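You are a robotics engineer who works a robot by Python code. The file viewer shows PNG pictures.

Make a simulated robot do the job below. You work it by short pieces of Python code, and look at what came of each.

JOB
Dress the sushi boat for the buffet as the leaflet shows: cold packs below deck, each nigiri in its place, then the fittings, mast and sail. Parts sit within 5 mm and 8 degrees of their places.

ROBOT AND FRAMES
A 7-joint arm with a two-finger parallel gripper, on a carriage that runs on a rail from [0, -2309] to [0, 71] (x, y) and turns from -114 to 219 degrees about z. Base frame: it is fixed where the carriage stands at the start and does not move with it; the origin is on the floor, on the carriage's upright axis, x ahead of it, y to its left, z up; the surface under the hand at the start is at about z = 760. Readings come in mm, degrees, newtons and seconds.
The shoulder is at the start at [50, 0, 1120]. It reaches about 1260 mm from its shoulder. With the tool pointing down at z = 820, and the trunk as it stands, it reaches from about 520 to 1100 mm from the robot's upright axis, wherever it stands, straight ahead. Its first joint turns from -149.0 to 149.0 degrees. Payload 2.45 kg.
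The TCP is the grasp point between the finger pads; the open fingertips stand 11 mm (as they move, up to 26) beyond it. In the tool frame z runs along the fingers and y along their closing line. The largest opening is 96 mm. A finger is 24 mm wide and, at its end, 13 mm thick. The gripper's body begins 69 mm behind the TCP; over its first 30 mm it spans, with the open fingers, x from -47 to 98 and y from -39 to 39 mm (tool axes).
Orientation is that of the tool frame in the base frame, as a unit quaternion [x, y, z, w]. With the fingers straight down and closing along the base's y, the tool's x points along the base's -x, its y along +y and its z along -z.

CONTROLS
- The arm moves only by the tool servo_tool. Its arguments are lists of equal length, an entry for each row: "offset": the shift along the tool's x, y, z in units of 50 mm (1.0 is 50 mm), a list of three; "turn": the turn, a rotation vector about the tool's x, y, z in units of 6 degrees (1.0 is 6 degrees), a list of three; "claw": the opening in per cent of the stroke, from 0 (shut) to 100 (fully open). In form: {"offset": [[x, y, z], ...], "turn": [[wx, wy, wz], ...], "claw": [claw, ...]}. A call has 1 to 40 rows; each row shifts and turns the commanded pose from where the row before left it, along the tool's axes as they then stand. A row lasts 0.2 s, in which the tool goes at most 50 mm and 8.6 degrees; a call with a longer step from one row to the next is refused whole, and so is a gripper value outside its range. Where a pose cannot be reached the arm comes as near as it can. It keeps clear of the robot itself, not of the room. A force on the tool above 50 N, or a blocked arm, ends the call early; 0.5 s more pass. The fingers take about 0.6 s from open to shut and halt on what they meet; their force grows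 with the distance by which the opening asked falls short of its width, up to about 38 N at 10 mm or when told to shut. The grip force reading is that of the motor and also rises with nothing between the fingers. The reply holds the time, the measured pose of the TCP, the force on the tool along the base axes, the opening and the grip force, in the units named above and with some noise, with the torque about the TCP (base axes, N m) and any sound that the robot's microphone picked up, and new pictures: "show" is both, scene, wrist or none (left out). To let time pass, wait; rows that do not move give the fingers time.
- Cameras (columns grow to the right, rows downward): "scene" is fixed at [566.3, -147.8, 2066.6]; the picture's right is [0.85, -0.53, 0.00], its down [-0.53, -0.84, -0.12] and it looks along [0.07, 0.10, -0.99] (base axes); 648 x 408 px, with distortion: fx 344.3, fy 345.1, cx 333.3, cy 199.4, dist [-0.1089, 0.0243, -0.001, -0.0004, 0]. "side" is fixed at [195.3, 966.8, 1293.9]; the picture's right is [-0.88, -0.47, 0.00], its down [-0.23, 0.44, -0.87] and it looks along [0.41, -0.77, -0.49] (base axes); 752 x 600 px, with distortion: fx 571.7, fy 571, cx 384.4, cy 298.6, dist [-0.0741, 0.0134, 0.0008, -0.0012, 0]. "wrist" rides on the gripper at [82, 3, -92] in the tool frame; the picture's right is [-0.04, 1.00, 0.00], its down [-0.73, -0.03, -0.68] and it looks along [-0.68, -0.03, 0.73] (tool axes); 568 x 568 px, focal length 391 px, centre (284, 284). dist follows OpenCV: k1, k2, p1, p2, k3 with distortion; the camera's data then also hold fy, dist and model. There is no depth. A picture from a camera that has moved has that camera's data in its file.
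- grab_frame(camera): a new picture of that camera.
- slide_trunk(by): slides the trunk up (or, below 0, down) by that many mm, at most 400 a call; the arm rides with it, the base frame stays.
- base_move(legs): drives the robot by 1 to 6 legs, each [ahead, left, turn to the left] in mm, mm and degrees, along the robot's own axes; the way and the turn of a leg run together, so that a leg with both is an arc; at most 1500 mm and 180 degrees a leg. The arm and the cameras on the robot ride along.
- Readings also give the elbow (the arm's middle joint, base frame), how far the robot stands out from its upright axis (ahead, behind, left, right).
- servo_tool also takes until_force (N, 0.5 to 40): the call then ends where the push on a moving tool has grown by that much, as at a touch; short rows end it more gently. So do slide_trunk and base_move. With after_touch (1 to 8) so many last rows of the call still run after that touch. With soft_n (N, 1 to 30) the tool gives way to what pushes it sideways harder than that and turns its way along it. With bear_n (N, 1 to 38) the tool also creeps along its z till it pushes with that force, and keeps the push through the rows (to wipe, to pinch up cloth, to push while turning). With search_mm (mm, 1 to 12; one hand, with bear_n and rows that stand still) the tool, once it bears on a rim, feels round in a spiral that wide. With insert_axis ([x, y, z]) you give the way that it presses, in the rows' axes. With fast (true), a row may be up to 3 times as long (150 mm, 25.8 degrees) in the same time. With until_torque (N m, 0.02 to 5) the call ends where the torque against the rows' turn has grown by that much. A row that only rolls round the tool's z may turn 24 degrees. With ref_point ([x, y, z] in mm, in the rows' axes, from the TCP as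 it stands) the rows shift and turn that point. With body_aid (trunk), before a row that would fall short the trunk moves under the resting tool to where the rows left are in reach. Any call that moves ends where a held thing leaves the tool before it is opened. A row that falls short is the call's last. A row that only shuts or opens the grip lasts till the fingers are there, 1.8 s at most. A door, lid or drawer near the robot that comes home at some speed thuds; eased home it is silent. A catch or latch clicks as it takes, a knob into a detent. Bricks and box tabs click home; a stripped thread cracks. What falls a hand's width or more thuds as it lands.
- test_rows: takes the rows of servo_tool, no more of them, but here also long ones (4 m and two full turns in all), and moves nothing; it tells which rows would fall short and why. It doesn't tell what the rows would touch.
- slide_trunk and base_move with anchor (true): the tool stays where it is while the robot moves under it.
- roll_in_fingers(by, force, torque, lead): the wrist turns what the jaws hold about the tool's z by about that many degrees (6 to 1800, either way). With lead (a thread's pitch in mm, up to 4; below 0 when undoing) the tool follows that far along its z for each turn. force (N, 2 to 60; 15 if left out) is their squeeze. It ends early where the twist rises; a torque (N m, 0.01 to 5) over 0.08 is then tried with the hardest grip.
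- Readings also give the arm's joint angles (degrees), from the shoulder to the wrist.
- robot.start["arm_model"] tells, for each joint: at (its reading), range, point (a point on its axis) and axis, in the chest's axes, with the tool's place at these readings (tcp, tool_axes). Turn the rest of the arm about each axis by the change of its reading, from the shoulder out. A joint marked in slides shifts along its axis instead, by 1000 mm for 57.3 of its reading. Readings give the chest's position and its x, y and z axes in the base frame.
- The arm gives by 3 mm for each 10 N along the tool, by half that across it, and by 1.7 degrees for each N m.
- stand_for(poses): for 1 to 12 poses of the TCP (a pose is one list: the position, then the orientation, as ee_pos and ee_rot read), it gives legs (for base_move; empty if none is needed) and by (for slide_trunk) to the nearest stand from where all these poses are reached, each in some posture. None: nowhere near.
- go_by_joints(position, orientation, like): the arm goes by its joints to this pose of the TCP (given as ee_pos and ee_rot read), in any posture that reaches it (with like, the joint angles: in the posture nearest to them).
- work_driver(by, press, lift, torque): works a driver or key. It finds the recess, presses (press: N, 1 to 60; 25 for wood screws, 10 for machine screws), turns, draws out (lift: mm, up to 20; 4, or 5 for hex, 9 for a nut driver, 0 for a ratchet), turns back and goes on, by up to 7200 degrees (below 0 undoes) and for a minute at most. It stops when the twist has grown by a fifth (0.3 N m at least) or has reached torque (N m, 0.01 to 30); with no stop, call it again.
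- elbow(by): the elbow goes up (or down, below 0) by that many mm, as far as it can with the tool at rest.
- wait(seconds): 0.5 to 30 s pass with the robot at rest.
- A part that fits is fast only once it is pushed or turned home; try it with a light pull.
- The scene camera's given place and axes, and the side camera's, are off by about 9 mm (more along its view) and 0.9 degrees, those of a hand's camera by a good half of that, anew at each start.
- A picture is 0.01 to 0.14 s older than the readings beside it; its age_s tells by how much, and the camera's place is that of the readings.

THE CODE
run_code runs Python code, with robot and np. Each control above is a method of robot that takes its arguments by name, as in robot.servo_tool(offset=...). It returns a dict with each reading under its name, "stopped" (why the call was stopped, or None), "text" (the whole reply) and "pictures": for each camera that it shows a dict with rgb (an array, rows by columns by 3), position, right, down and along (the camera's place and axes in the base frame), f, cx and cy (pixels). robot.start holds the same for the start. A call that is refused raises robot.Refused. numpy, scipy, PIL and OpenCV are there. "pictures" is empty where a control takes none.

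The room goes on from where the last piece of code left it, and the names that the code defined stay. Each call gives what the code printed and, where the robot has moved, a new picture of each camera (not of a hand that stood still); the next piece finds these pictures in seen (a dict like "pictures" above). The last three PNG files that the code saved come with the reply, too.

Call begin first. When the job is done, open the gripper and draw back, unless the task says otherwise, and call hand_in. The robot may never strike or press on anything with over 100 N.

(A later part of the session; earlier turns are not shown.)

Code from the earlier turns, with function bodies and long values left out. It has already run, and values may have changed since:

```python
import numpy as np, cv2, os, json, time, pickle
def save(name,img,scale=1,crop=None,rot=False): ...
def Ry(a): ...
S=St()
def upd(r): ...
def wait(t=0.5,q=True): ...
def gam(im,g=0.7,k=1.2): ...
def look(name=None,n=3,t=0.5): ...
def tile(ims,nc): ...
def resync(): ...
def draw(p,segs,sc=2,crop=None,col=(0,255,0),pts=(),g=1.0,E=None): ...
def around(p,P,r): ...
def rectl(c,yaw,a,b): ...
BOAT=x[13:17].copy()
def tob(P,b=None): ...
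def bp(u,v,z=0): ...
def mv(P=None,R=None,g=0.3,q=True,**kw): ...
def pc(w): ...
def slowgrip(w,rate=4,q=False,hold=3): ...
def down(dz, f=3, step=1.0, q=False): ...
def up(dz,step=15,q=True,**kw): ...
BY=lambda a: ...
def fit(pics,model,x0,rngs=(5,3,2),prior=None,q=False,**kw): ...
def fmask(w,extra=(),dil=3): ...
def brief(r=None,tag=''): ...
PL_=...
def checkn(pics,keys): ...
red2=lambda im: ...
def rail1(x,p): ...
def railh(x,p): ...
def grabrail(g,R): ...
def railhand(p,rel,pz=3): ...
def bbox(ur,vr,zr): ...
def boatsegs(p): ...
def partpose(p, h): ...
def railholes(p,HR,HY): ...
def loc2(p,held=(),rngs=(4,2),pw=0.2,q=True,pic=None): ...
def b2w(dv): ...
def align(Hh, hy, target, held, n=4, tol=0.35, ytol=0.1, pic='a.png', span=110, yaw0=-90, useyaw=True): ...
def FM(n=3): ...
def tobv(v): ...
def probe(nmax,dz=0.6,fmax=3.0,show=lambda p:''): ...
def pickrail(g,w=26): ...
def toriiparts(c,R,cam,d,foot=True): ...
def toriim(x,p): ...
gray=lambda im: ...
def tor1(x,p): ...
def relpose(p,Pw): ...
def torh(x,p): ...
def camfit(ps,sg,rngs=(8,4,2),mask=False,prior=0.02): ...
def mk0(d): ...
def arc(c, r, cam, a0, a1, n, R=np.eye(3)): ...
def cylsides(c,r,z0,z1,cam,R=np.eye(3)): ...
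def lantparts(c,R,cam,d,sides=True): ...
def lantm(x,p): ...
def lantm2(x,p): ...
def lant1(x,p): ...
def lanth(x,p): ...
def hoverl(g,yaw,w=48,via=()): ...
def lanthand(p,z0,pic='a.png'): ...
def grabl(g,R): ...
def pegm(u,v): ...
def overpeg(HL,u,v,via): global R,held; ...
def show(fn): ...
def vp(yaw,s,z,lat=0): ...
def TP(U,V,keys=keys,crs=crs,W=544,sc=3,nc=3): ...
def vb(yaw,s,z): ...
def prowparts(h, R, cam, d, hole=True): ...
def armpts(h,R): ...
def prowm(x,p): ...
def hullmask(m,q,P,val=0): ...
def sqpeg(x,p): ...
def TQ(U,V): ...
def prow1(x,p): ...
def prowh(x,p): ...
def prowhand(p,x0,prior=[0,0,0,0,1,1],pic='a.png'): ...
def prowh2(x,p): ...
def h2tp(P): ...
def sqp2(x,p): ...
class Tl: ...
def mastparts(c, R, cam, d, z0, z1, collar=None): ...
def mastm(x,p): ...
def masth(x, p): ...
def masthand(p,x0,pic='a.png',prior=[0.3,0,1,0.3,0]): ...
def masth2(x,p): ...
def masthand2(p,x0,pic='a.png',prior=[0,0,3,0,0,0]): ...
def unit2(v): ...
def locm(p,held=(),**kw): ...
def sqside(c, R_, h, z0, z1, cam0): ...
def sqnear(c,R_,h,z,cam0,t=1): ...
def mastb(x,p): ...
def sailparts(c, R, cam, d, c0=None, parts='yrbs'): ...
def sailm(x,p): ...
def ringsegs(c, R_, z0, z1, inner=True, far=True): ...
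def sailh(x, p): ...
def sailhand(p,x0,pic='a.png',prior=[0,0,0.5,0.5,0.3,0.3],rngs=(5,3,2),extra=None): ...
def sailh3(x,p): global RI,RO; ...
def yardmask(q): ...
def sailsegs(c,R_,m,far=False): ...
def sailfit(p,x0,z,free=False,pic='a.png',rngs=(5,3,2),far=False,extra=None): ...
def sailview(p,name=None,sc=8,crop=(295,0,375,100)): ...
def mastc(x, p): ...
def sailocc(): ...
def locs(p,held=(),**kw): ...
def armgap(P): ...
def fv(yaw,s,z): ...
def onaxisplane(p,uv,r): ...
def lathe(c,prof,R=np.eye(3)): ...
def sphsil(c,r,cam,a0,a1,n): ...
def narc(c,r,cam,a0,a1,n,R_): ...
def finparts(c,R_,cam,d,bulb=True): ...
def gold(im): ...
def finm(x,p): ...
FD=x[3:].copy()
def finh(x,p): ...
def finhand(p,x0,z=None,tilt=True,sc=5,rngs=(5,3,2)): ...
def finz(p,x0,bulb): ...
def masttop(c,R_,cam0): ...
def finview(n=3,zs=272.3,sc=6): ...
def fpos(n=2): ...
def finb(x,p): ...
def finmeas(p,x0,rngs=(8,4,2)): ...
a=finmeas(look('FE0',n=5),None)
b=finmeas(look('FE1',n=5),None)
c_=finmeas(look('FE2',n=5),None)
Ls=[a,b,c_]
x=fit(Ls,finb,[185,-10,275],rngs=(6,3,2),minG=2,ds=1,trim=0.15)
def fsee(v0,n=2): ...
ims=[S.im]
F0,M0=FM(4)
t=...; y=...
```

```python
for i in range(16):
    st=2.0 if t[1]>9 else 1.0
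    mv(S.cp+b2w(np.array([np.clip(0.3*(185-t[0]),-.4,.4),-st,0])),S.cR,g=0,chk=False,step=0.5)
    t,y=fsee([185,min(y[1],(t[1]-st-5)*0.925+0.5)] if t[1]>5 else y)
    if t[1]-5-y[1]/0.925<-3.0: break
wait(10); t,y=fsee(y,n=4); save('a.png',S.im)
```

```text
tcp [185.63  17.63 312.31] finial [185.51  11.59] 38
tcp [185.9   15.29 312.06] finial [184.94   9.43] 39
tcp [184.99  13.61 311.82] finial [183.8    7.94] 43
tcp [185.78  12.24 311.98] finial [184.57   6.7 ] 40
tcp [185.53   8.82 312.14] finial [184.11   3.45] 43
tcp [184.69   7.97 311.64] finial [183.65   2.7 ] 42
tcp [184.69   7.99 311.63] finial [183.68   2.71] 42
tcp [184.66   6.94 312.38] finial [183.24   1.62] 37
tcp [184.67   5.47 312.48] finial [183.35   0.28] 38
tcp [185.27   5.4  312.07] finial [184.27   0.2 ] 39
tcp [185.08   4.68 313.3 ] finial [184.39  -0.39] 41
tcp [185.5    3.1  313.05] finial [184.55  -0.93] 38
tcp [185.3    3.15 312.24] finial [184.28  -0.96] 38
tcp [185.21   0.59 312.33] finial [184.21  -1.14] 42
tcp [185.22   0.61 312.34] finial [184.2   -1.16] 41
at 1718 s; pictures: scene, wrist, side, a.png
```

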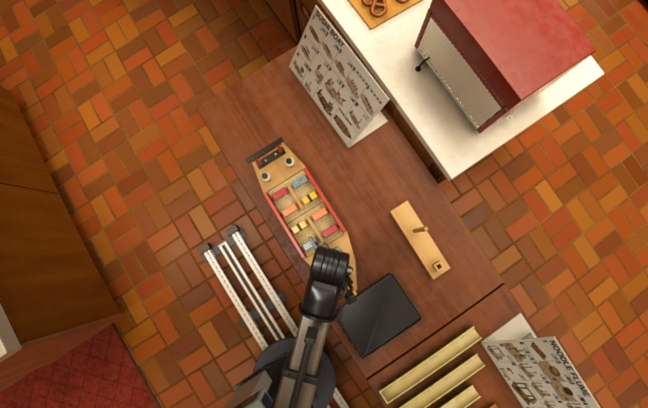

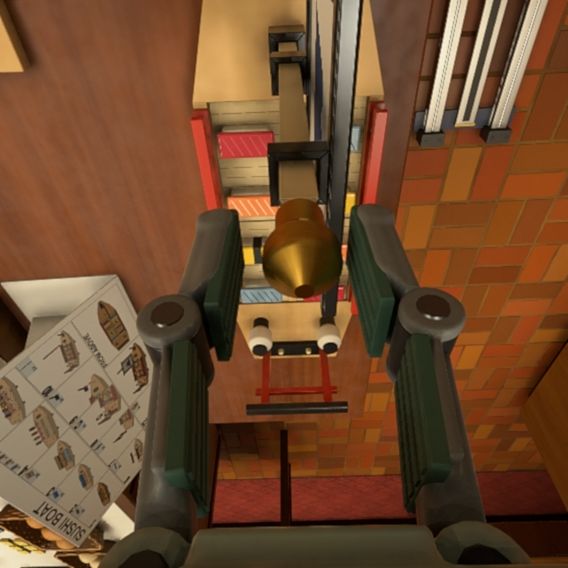

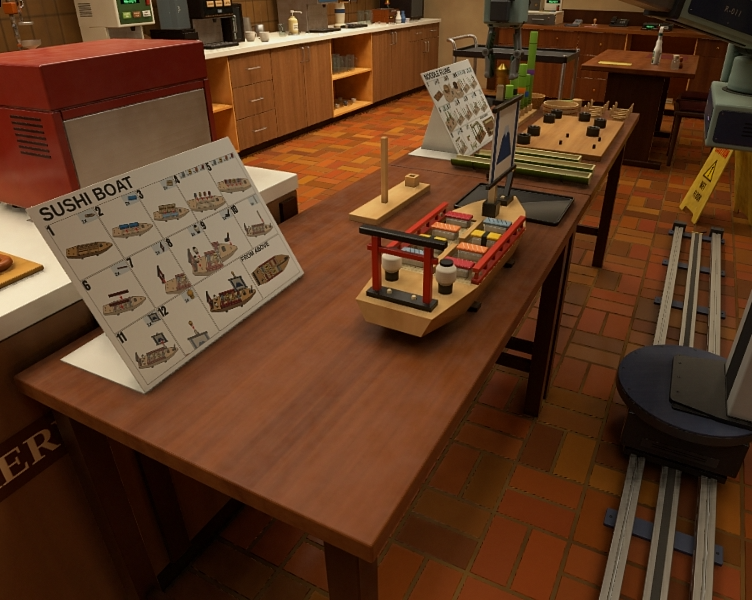

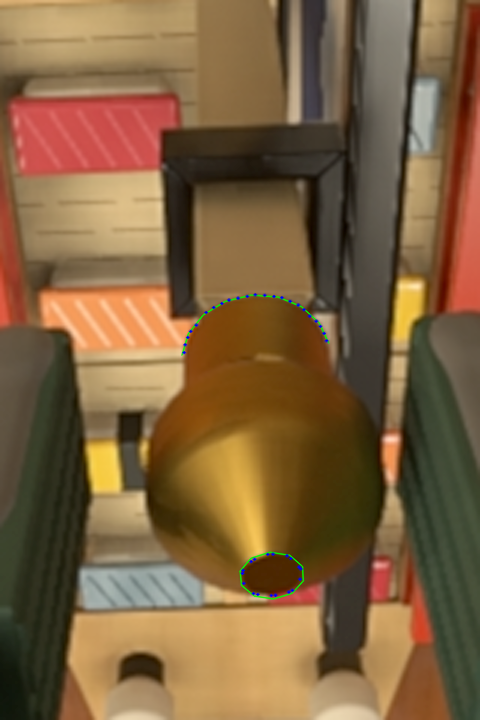

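```python
slowgrip(60,rate=3,q=True); up(35,step=5); up(35,step=10,claw=100)
G0=look('Z0',n=4)
mv(bp(20,0,375),BY(90),step=20); G1=look('Z1',n=4)
mv(bp(-40,0,375),BY(0),step=20); mv(bp(-60,50,260),BY(0),step=15); G2=look('Z2',n=4)
mv(bp(-150,40,240),BY(0),step=15); G3=look('Z3',n=4)
mv(bp(-70,0,250),BY(-90),step=15); G4=look('Z4',n=4); brief()
save('a.png',tile([cv2.resize(gam(k['rgb'][::-1,::-1].copy(),0.85,1.0),None,fx=1.45,fy=1.45,interpolation=cv2.INTER_CUBIC) for k in (G1,G2,G3,G4)],2))
show(checkn); print(PL_)
```

```text
t 1741.2 pos [541.4, 83.8, 1078.4] ypr [-90.81  -0.24   0.08] F [-0.5, 0.0, -0.5] M [-0.02, 0.0, 0.0] w 96.0 gf 0.0 stop 
    > mean force: [-0.09, 0.0, 0.0]
checkn : keys GET_ITER to L4 ->n;
 bp [0] PL_ n BINARY_S LIST_EXT 20.5 LIST_APP () () ->P;
 nigfit pics, n P 0 BINARY_S P 1 BINARY_S BOAT 2 BINARY_S P 2 BINARY_S [4] 1 True (4, 2) ('pz', 'q', 'rngs') () ->x;
 print n tob x 0 BINARY_S x 1 BINARY_S x 3 BINARY_S [3] () [0] PL_ n BINARY_S LIST_EXT 0 LIST_APP - 'yaw %.1f' x 2 BINARY_S BOAT 2 BINARY_S - % x 4 None BINARY_S S Es GET_ITER E SWAP [0] SWAP GET_ITER to L3 ->E;
 len E () LIST_APP to L2 END_FOR SWAP ->E;
 () to L1 END_FOR None SWAP SWAP ->E;
 RERAISE
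{'blue': (-105, 42), 'tam': (-35, 42), 'sal': (35, 42), 'tuna': (105, 42), 'tunaT': (-105, -42), 'salT': (-35, -42), 'tamT': (35, -42), 'blueT': (105, -42)}
at 1741 s; pictures: scene, wrist, side, a.png
```

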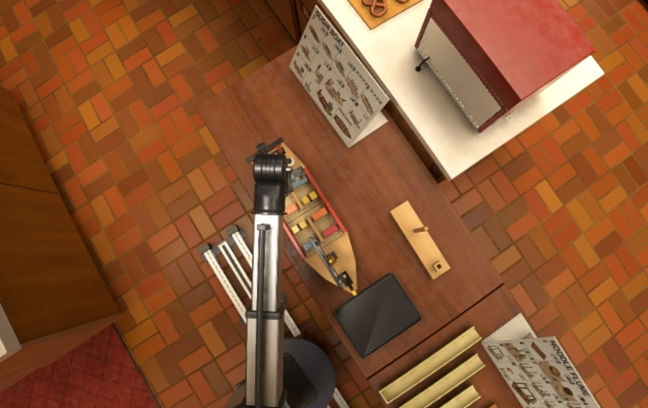

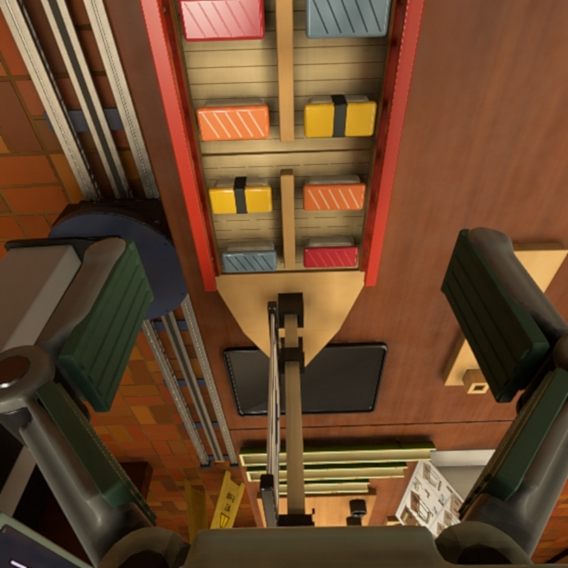

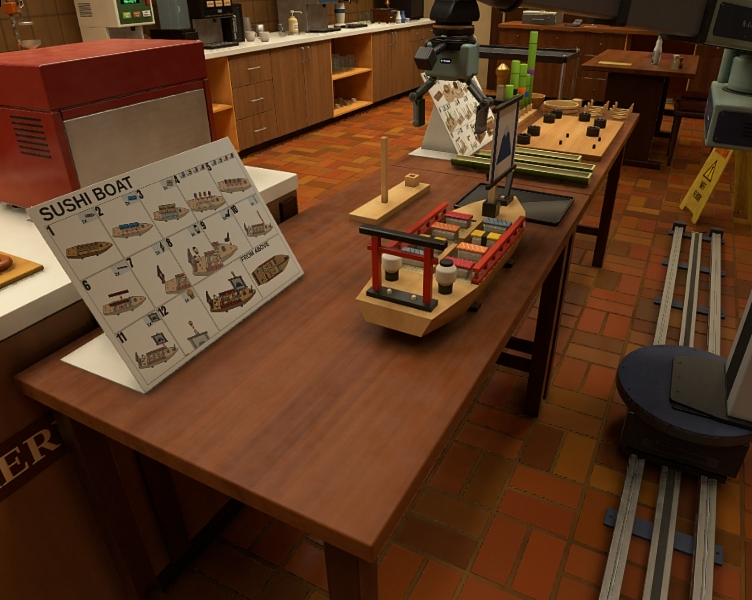

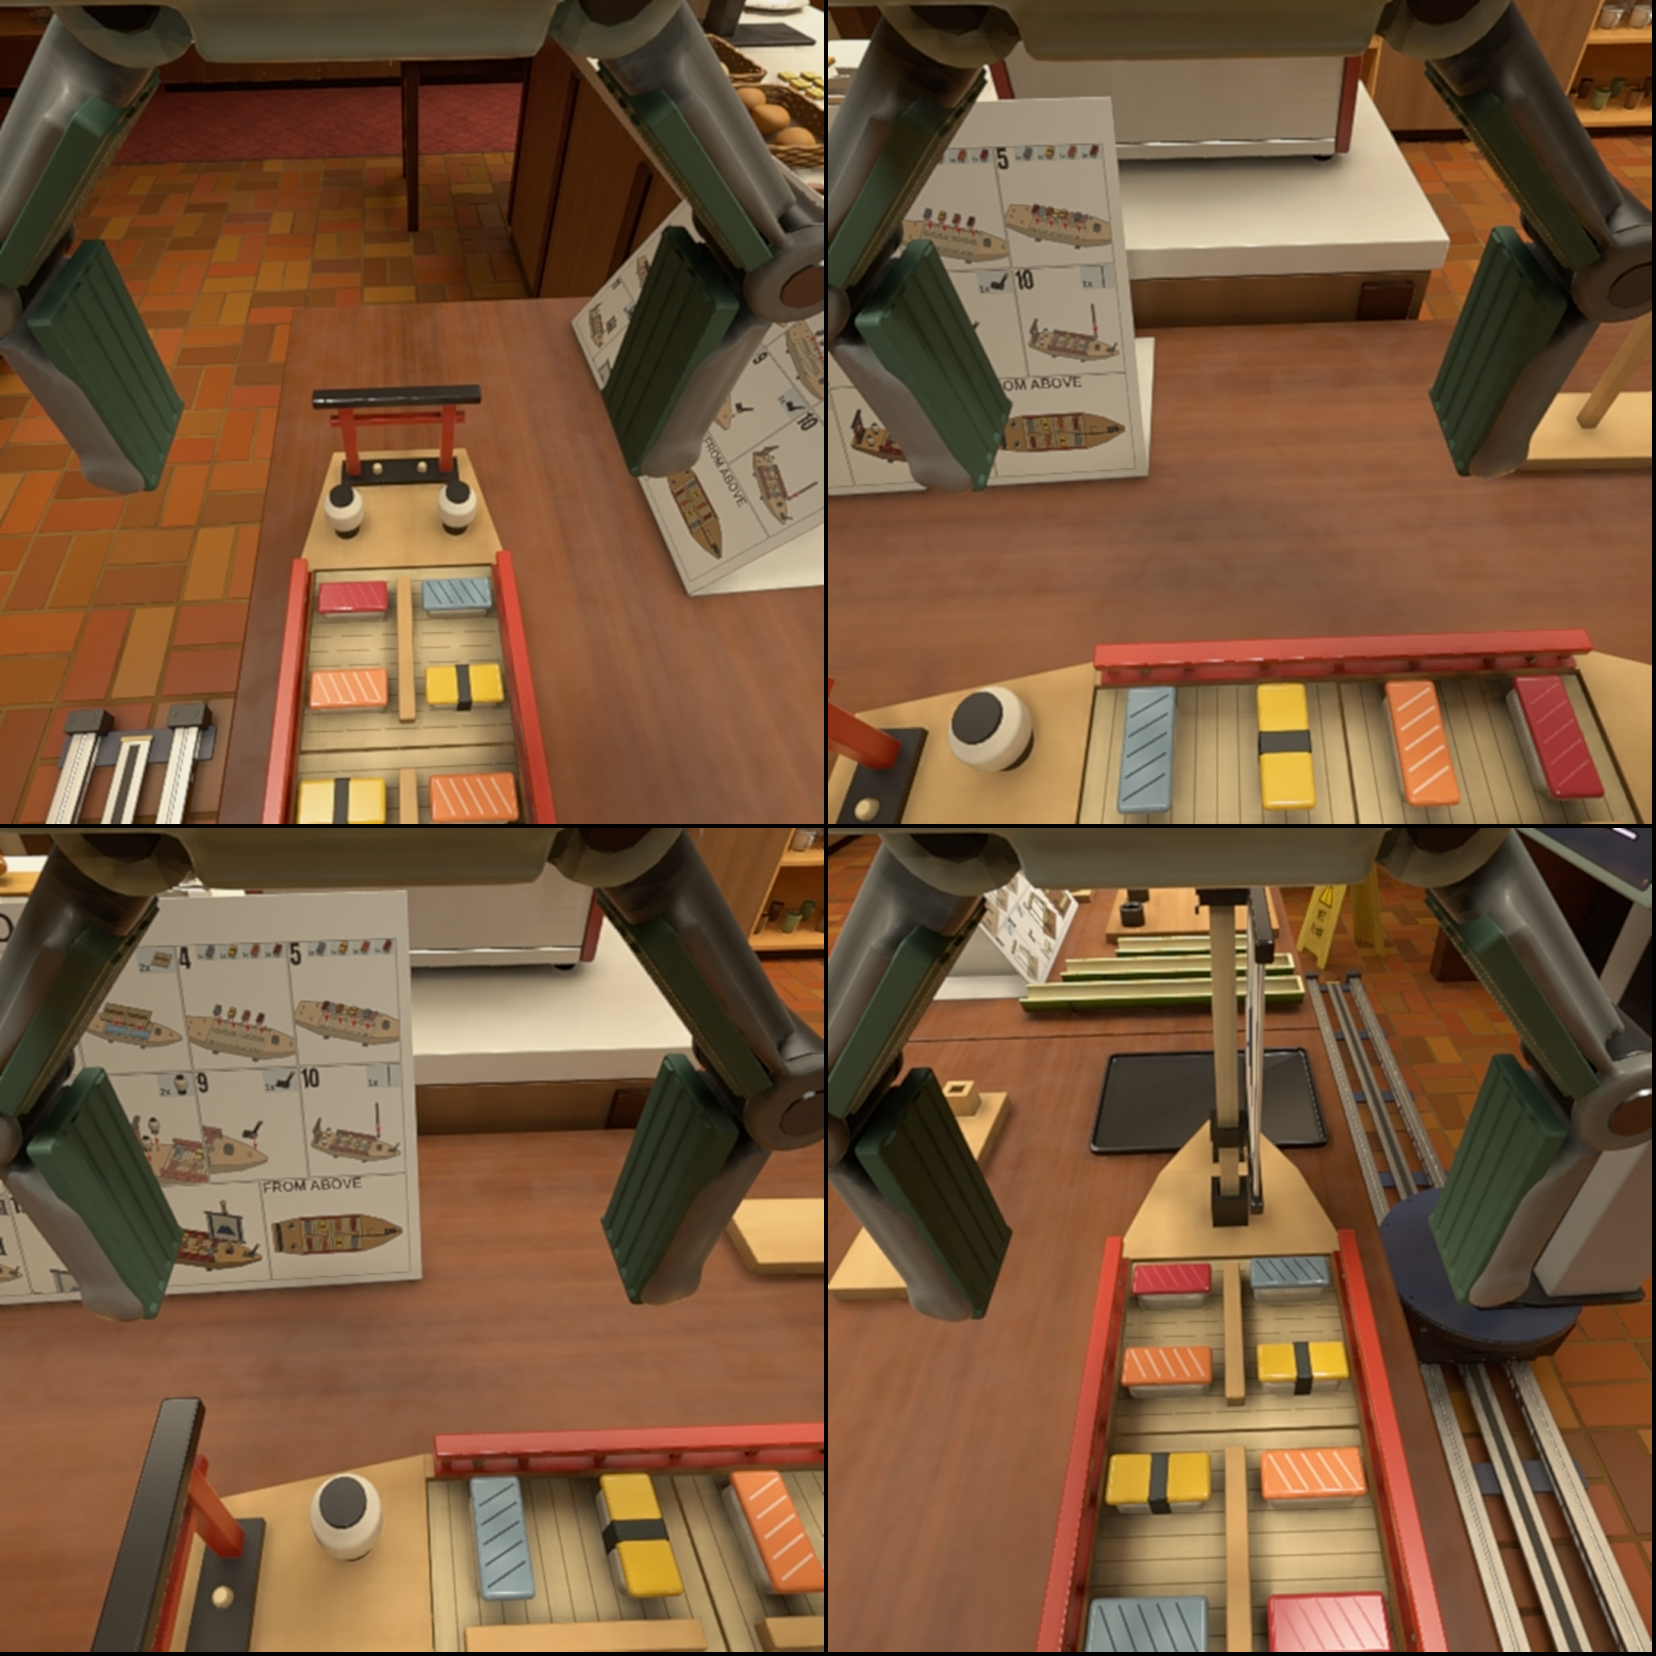

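```python
Zs=[finmeas(k,None) for k in (G1,G2,G3,G4)]
for k in Zs: k['mask']=fmask(96)
try: checkn(Zs,list(PL_))
except Exception as e: print('checkn',repr(e))
for dy in (320,320):
    r=upd(robot.base_move(legs=[[0,dy,0]])); brief(r); wait(0.5); resync(); print(r['robot x, y, heading'])
    mv([590,140,1060],BY(0),step=25)
print(armgap(bp(-180,50,80)),armgap(bp(0,85,56)),armgap(bp(0,-85,56)),armgap(bp(-240,0,142)))
```

```text
blue [ 1.04  1.08 21.86] yaw -0.1 [54.83 24.56] [74, 74, 74, 42]
tam [ 0.31  0.37 20.99] yaw -0.1 [55.22 24.71] [69, 66, 66, 67]
sal [-0.46 -0.33 21.32] yaw -0.3 [54.8  24.06] [46, 74, 64, 74]
tuna [-0.1   0.63 19.7 ] yaw -0.2 [55.18 24.24] [0, 76, 0, 76]
tunaT [ 0.74  1.07 21.44] yaw -0.0 [55.62 24.25] [76, 0, 0, 45]
salT [ 0.11  0.72 21.19] yaw 0.4 [55.37 24.55] [76, 0, 0, 76]
tamT [-0.93 -0.82 21.02] yaw 0.2 [55.55 24.17] [40, 0, 0, 67]
blueT [ 3.25  0.64 20.41] yaw 0.4 [55.43 23.07] [0, 0, 0, 76]
 t 1743.6 pos [542.0, 408.3, 1077.4] ypr [-90.81  -0.24   0.08] F [0.5, -1.2, -0.9] M [-0.01, 0.02, 0.01] w 96.0 gf 0.0 stop 
[0.3, -291.9, 1.3]
 t 1750.2 pos [588.8, 460.7, 1059.6] ypr [-0.8   0.   -0.11] F [-0.3, 1.0, 0.1] M [0.0, 0.06, -0.03] w 96.0 gf 0.0 stop 
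[-1.8, 31.3, 1.7]
Traceback (most recent call last):
  File "code158", line 8, in <module>
    print(armgap(bp(-180,50,80)),armgap(bp(0,85,56)),armgap(bp(0,-85,56)),armgap(bp(-240,0,142)))
                                                     ~~~~~~^^^^^^^^^^^^^^
  File "code140", line 9, in armgap
    return L.round(),min(o)
                     ~~~^^^
ValueError: min() iterable argument is empty
at 1754 s; pictures: scene, wrist, side
```

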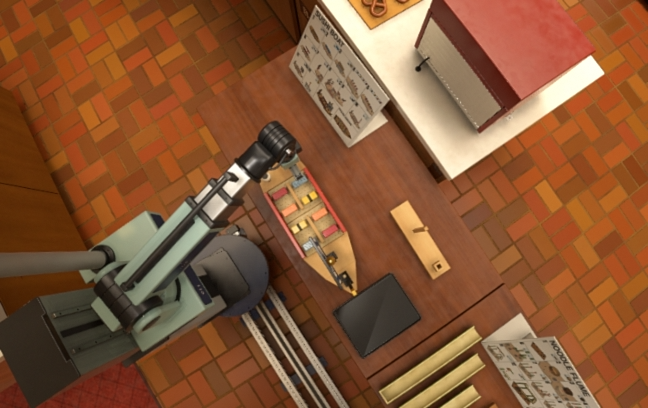

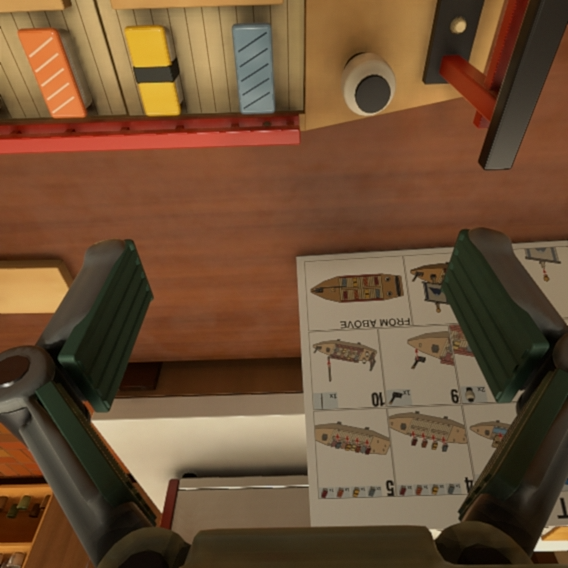

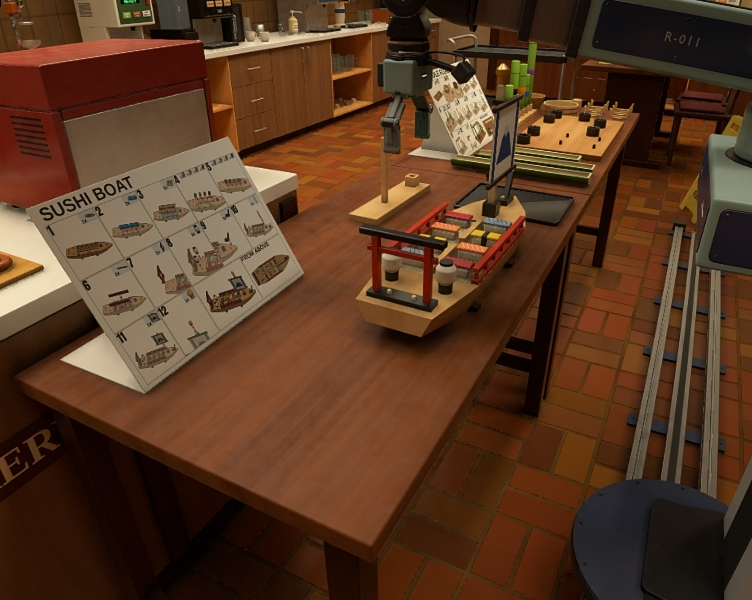

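```python
def heard(r): return [l for l in r['text'].split('\n') if 'heard' in l]
def press(u,v,ztop,R,fmax,hov=30):
    P=bp(u,v,ztop+25)
    mv(P+[0,0,hov+45],R,step=15,claw=0); mv(P+[0,0,hov],R,step=10)
    q=finmeas(look(),None); t=tob(q['T']); print('at',t,'d',q['d'][:3])
    mv(S.cp+b2w(np.array([u-t[0],v-t[1],ztop+25+5-t[2]])),S.cR,g=0,step=5,chk=False)
    F0,M0=FM(); r=down(9,f=2,step=0.7,q=True); hs=heard(r)
    if not r['stopped']: print('no touch'); up(40,step=6); return
    ref=look(n=2,t=0.5)
    for i in range(9):
        r=mv(S.cp+[0,0,-0.7],S.cR,g=0,chk=False); hs+=heard(r); r=wait(0.7); hs+=heard(r); F=np.array(r['mean force'])-F0
        p=look(n=1,t=0); print(' ',i,'F',tobv(F),'z reading %.1f'%(p['T'][2]-BOAT[3]-25),'z seen %.1f'%(tob(finmeas(p,None)['T'])[2]-25),hs)
        if F[2]>fmax-1.5 or np.linalg.norm(F[:2])>3: break
    up(6,step=1); up(hov+45,step=10)
press(-180,50,54.2,BY(0),14)
```

```text
at [-180.37   48.61  109.97] d [-1.55  0.92  0.51]
 t 1764.2 pos [591.8, 193.2, 909.6] ypr [-0.8   0.12 -0.11] F [-0.2, 0.1, -0.2] M [0.03, 0.0, -0.02] w 0.0 gf 23.7 stop stopped in row 6: the force on the tool changed by as much as was aske
  0 F [ 0.02 -0.1   0.16] z reading 56.3 z seen 56.2 []
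  1 F [-1.07  0.39  2.74] z reading 56.3 z seen 56.2 []
  2 F [-1.79  1.33  5.81] z reading 55.2 z seen 56.2 []
  3 F [-0.85  1.17  7.58] z reading 55.2 z seen 56.2 []
  4 F [-1.61  1.85  8.23] z reading 55.2 z seen 56.2 []
  5 F [-1.84  1.44  8.29] z reading 55.2 z seen 56.2 []
  6 F [-2.6   1.56 10.56] z reading 55.2 z seen 56.2 []
at 1776 s; pictures: scene, wrist, side
```

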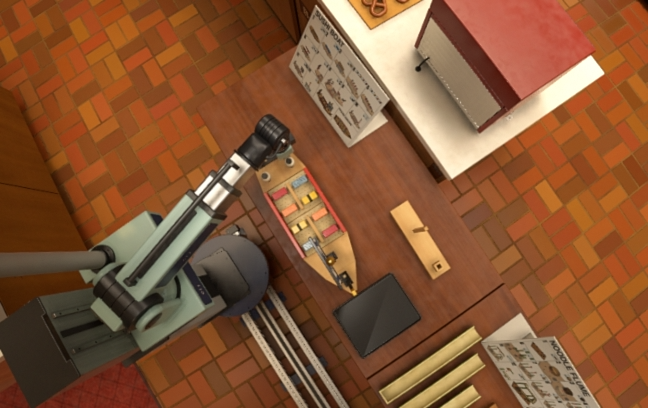

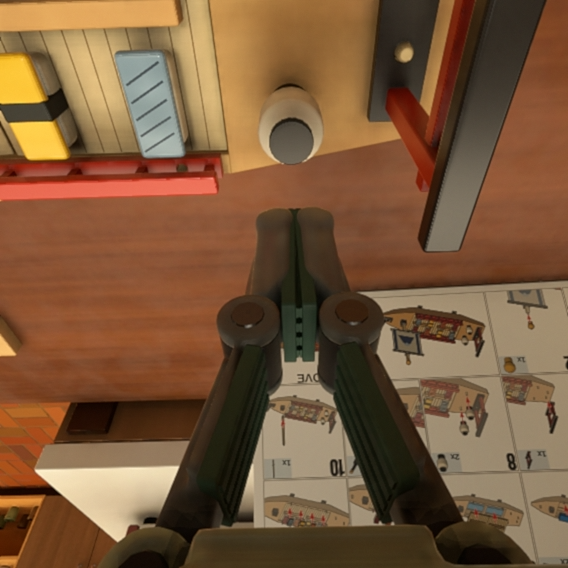

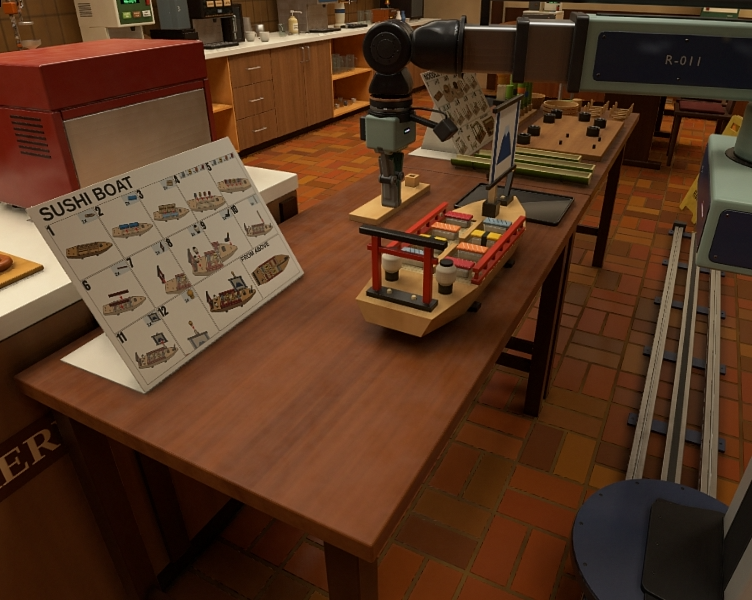

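```python
print(armgap(bp(0,85,56)))
mv(bp(-120,60,180),BY(0),step=15)
press(-10,85,30.5,BY(0),10)
mv(bp(-120,40,215),BY(0),step=15)
press(-240,0,116,BY(0),9)
```

```text
(np.float64(585.0), (60, -100, -45))
at [-9.05 84.23 83.63] d [-0.03 -0.79 -0.04]
 t 1788.9 pos [624.9, 22.8, 885.5] ypr [-0.69  0.   -0.11] F [-0.4, -1.2, 0.5] M [-0.02, 0.02, -0.02] w 0.0 gf 24.3 stop stopped in row 11: the force on the tool changed by as much as was ask
  0 F [-0.02  0.41  2.8 ] z reading 31.8 z seen 31.7 []
  1 F [-0.1   0.16  2.86] z reading 31.8 z seen 31.7 []
  2 F [-0.25  0.24  5.55] z reading 31.8 z seen 31.7 []
  3 F [-0.12  0.66  8.02] z reading 31.7 z seen 31.6 []
  4 F [-1.69  1.74 10.25] z reading 31.7 z seen 31.7 []
at [-240.45    0.01  172.94] d [-1.14  0.31  0.71]
 t 1812.0 pos [543.5, 252.6, 970.4] ypr [-1.03 -0.    0.11] F [-0.4, 0.9, 0.4] M [0.0, 0.02, 0.04] w 0.0 gf 24.2 stop stopped in row 7: the force on the tool changed by as much as was aske
  0 F [ 0.53 -0.97  3.13] z reading 117.0 z seen 116.7 []
  1 F [ 0.87 -1.3   3.22] z reading 117.0 z seen 116.5 []
  2 F [1.28 0.26 4.93] z reading 116.9 z seen 116.5 []
  3 F [0.25 0.43 5.66] z reading 116.7 z seen 116.3 []
  4 F [0.17 0.3  8.55] z reading 115.9 z seen 116.3 []
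at 1821 s; pictures: scene, wrist, side
```

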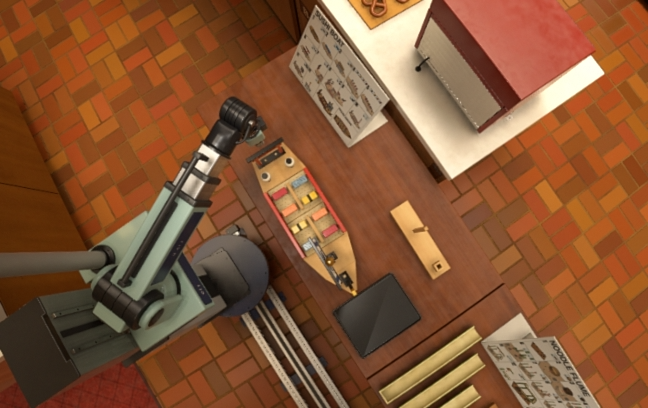

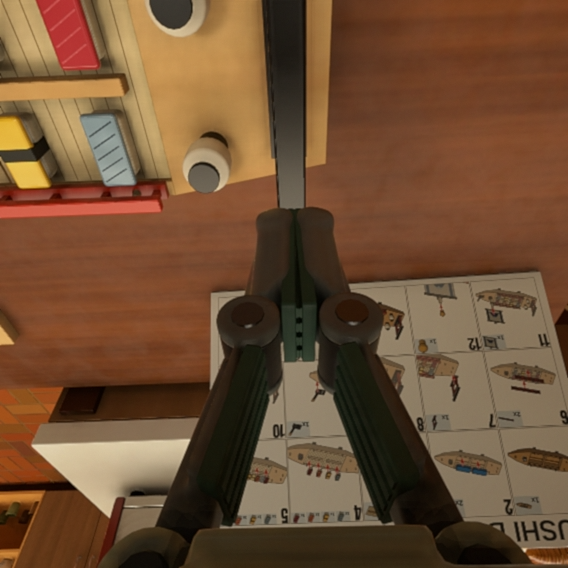

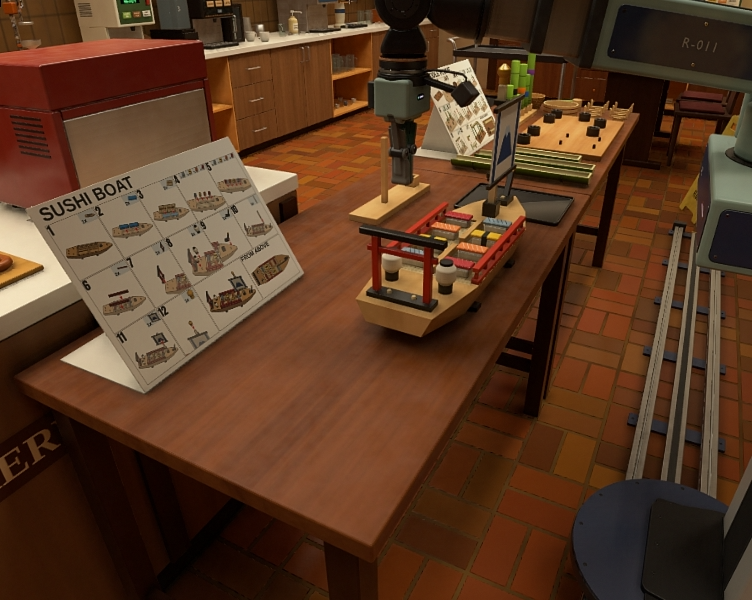

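```python
mv(bp(-120,10,230),BY(-45),claw=100,step=15); mv(bp(-5,-15,150),BY(-90),via=[(bp(-60,0,220),BY(-90))],step=12); H0=look('Z5',n=5)
mv(bp(-5,10,240),BY(-90),step=12); H1=look('Z6',n=5)
mv(bp(-5,25,330),BY(-90),step=12); H2=look('Z7',n=6); brief()
Hs=[finmeas(k,None) for k in (H0,H1,H2)]
for k in Hs: k['mask']=fmask(96); print(k['d'],len(k['E']))
checkn(Hs,['blueT','tuna','tamT','sal'])
save('a.png',tile([draw(k,[s[:2] for s in rectl(bp(105,-42,20.5),BOAT[2],55,24.4)] if False else [(bp(105+a*12.2,-42+b*27.6,20.5),bp(105+c*12.2,-42+d*27.6,20.5)) for a,b,c,d in[(1,1,1,-1),(1,-1,-1,-1),(-1,-1,-1,1),(-1,1,1,1)]],4,around(k,bp(105,-42,18),66)) for k in Hs],3))
q=Hs[2]; y=fit([q],lambda y,p:finb(np.r_[184.5,y[0],y[1]],p),[-1.2,275],rngs=(5,3,2),minG=2,ds=1,trim=0.15)
sg=finb([185,0,275],q)+[(bp(98,-17,244),bp(272,-17,244)),(bp(98,-17,94),bp(98,-17,244)),(bp(178,-7,30),bp(178,-7,272)),(bp(178,7,30),bp(178,7,272))]
save('b.png',draw(q,sg,3.5,(170,170,350,520),g=0.8))
```

```text
t 1834.7 pos [564.3, 20.5, 1157.6] ypr [-90.73   0.    -0.32] F [-0.4, -0.2, 0.3] M [-0.01, -0.01, -0.01] w 96.1 gf 0.1 stop 
    > mean force: [-0.16, 0.51, -0.16]
[-0.15  0.34  0.48  1.16  0.02  0.81] 338
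[-0.25 -0.56  0.11  1.97  0.05 -0.32] 370
[ 0.66 -0.81  0.05  0.18 -0.08 -0.83] 351
blueT [ 1.73  0.76 21.84] yaw 0.1 [55.28 23.03] [74, 76, 76]
tuna [-0.77  0.54 20.88] yaw -0.2 [55.1  24.09] [76, 76, 76]
tamT [-0.59 -0.82 20.74] yaw 0.3 [55.2  24.27] [66, 66, 66]
sal [ 0.28  0.19 19.73] yaw -0.2 [54.96 24.32] [74, 74, 74]
fit [ -3.8  275.25] n [58] med 0.27 rms 0.52
at 1835 s; pictures: scene, wrist, side, a.png, b.png
```

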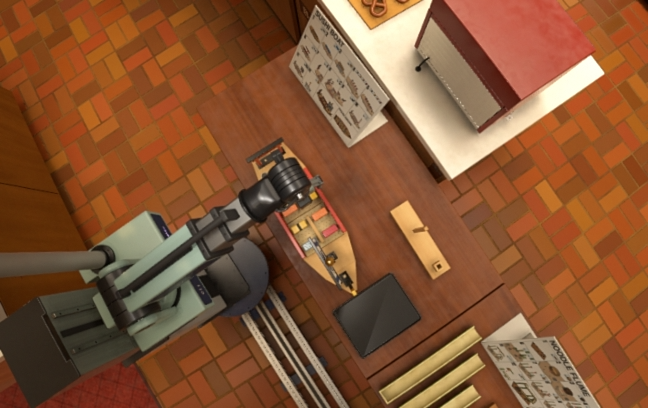

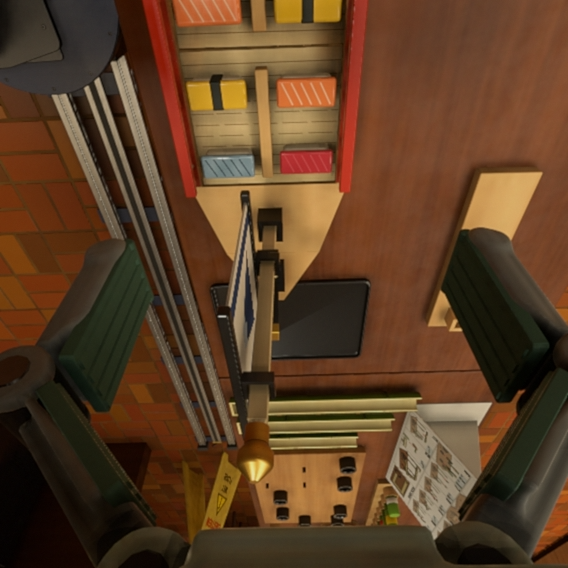

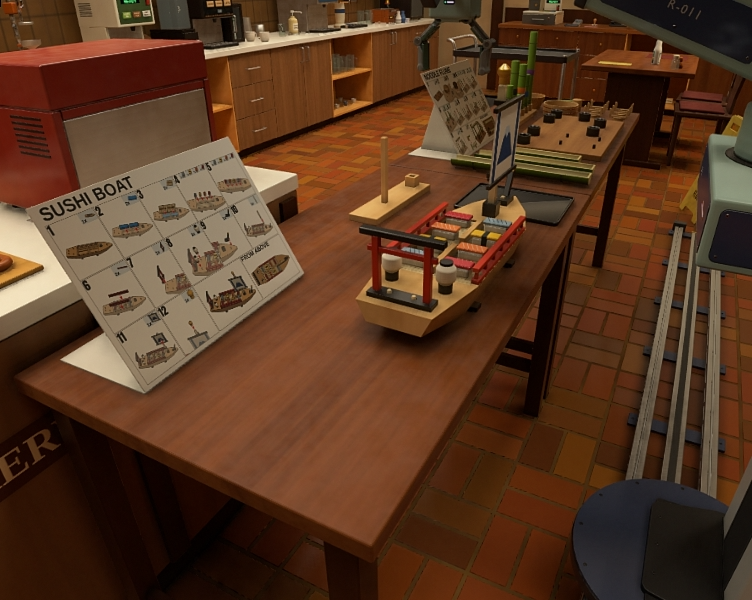

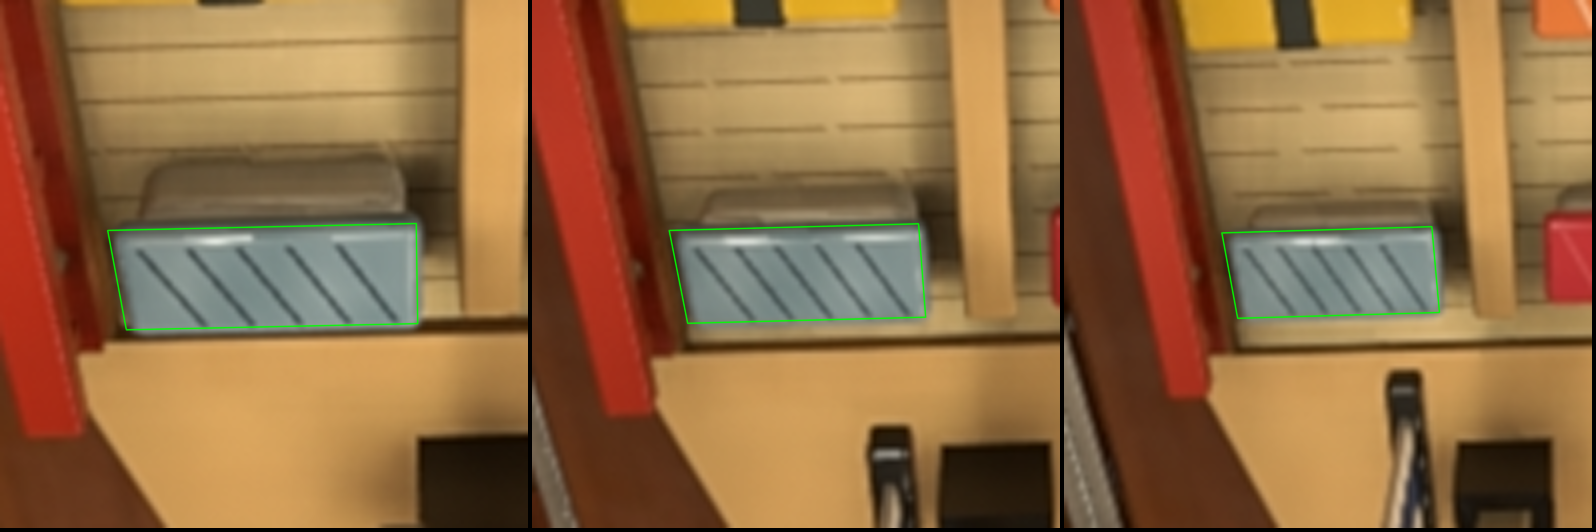

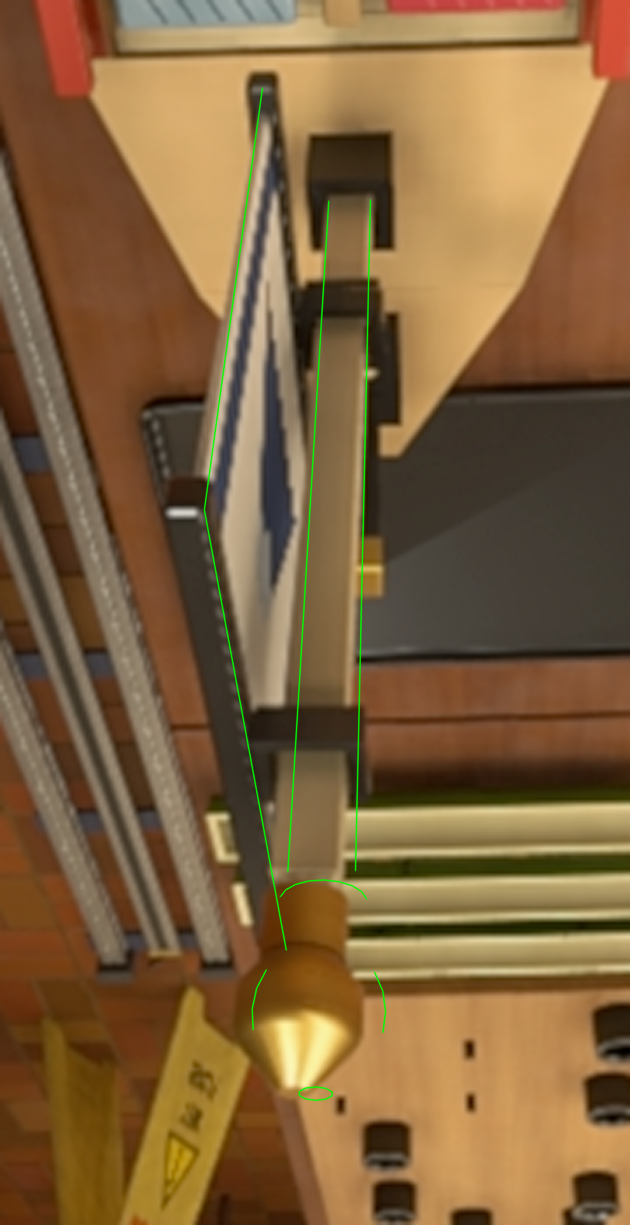

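```python
def fv2(p,y0,u=184.5):
    q=finmeas(p,None); q['mask']=fmask(p['w']); y=fit([q],lambda y,p:finb(np.r_[u,y[0],y[1]],p),y0,rngs=(5,3,2),minG=2,ds=1,trim=0.15,q=True); return y
print('earlier Z0:'); q=finmeas(G0,None); q['mask']=fmask(96); fit([q],lambda y,p:finb(np.r_[y,275.2],p),[184.3,-1.2],rngs=(5,3,2),minG=2,ds=1,trim=0.15)
for i in range(4):
    p=look(n=6,t=0.5 if i==0 else 30); y=fv2(p,y); print(S.last['time'],y)
```

```text
earlier Z0:
fit [184.72  -0.86] n [61] med 0.26 rms 0.42
1835.2 [ -3.83 275.27]
1865.2 [ -3.79 275.27]
1895.2 [ -3.78 275.26]
1925.2 [ -3.8  275.26]
at 1925 s; pictures: scene, wrist, side
```

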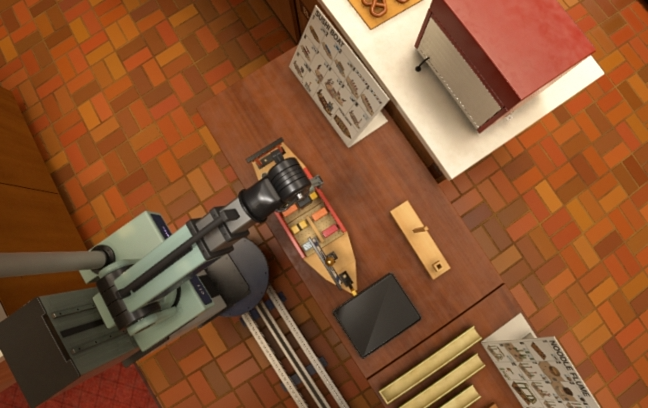

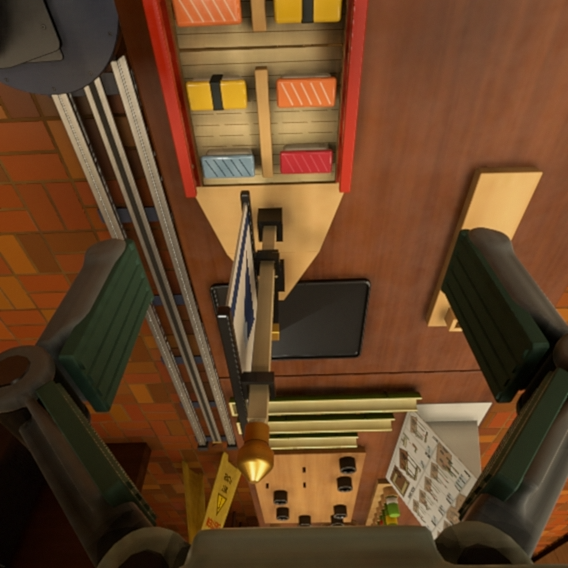

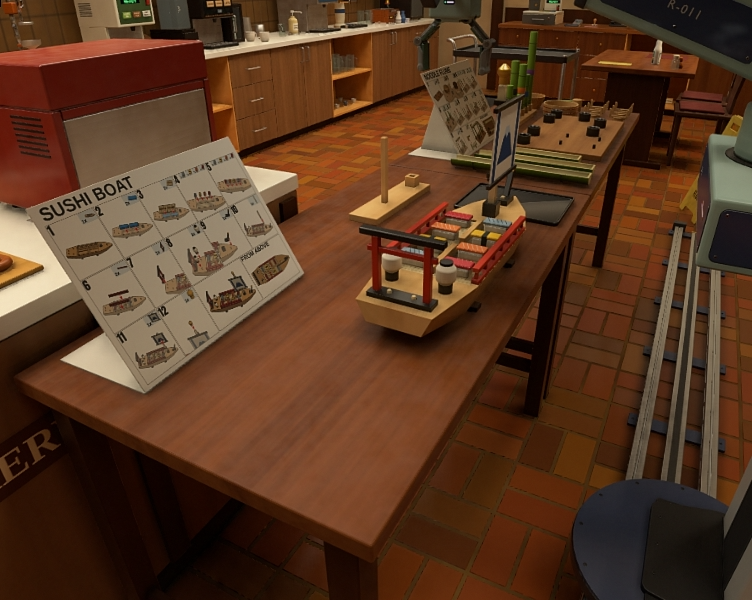

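```python
mv(bp(60,30,372),BY(0),via=[(bp(-5,35,372),BY(-90))],step=15); mv(bp(185,-2,372),BY(90),step=15)
a=finmeas(look(n=5),None); a['mask']=fmask(96); x=fit([a],lambda y,p:finb(np.r_[y,275.2],p),[184.5,-3],rngs=(8,4,2),minG=2,ds=1,trim=0.15); print(a['d'],len(a['E']))
save('a.png',draw(a,finb(np.r_[x,275.2],a)+boatsegs(a)[0],3,(164,0,404,300),g=0.8))
```

```text
fit [184.71  -4.23] n [56] med 0.52 rms 0.67
[-0.26  0.69 -0.5  -0.4  -0.04 -0.12] 194
at 1934 s; pictures: scene, wrist, side, a.png
```

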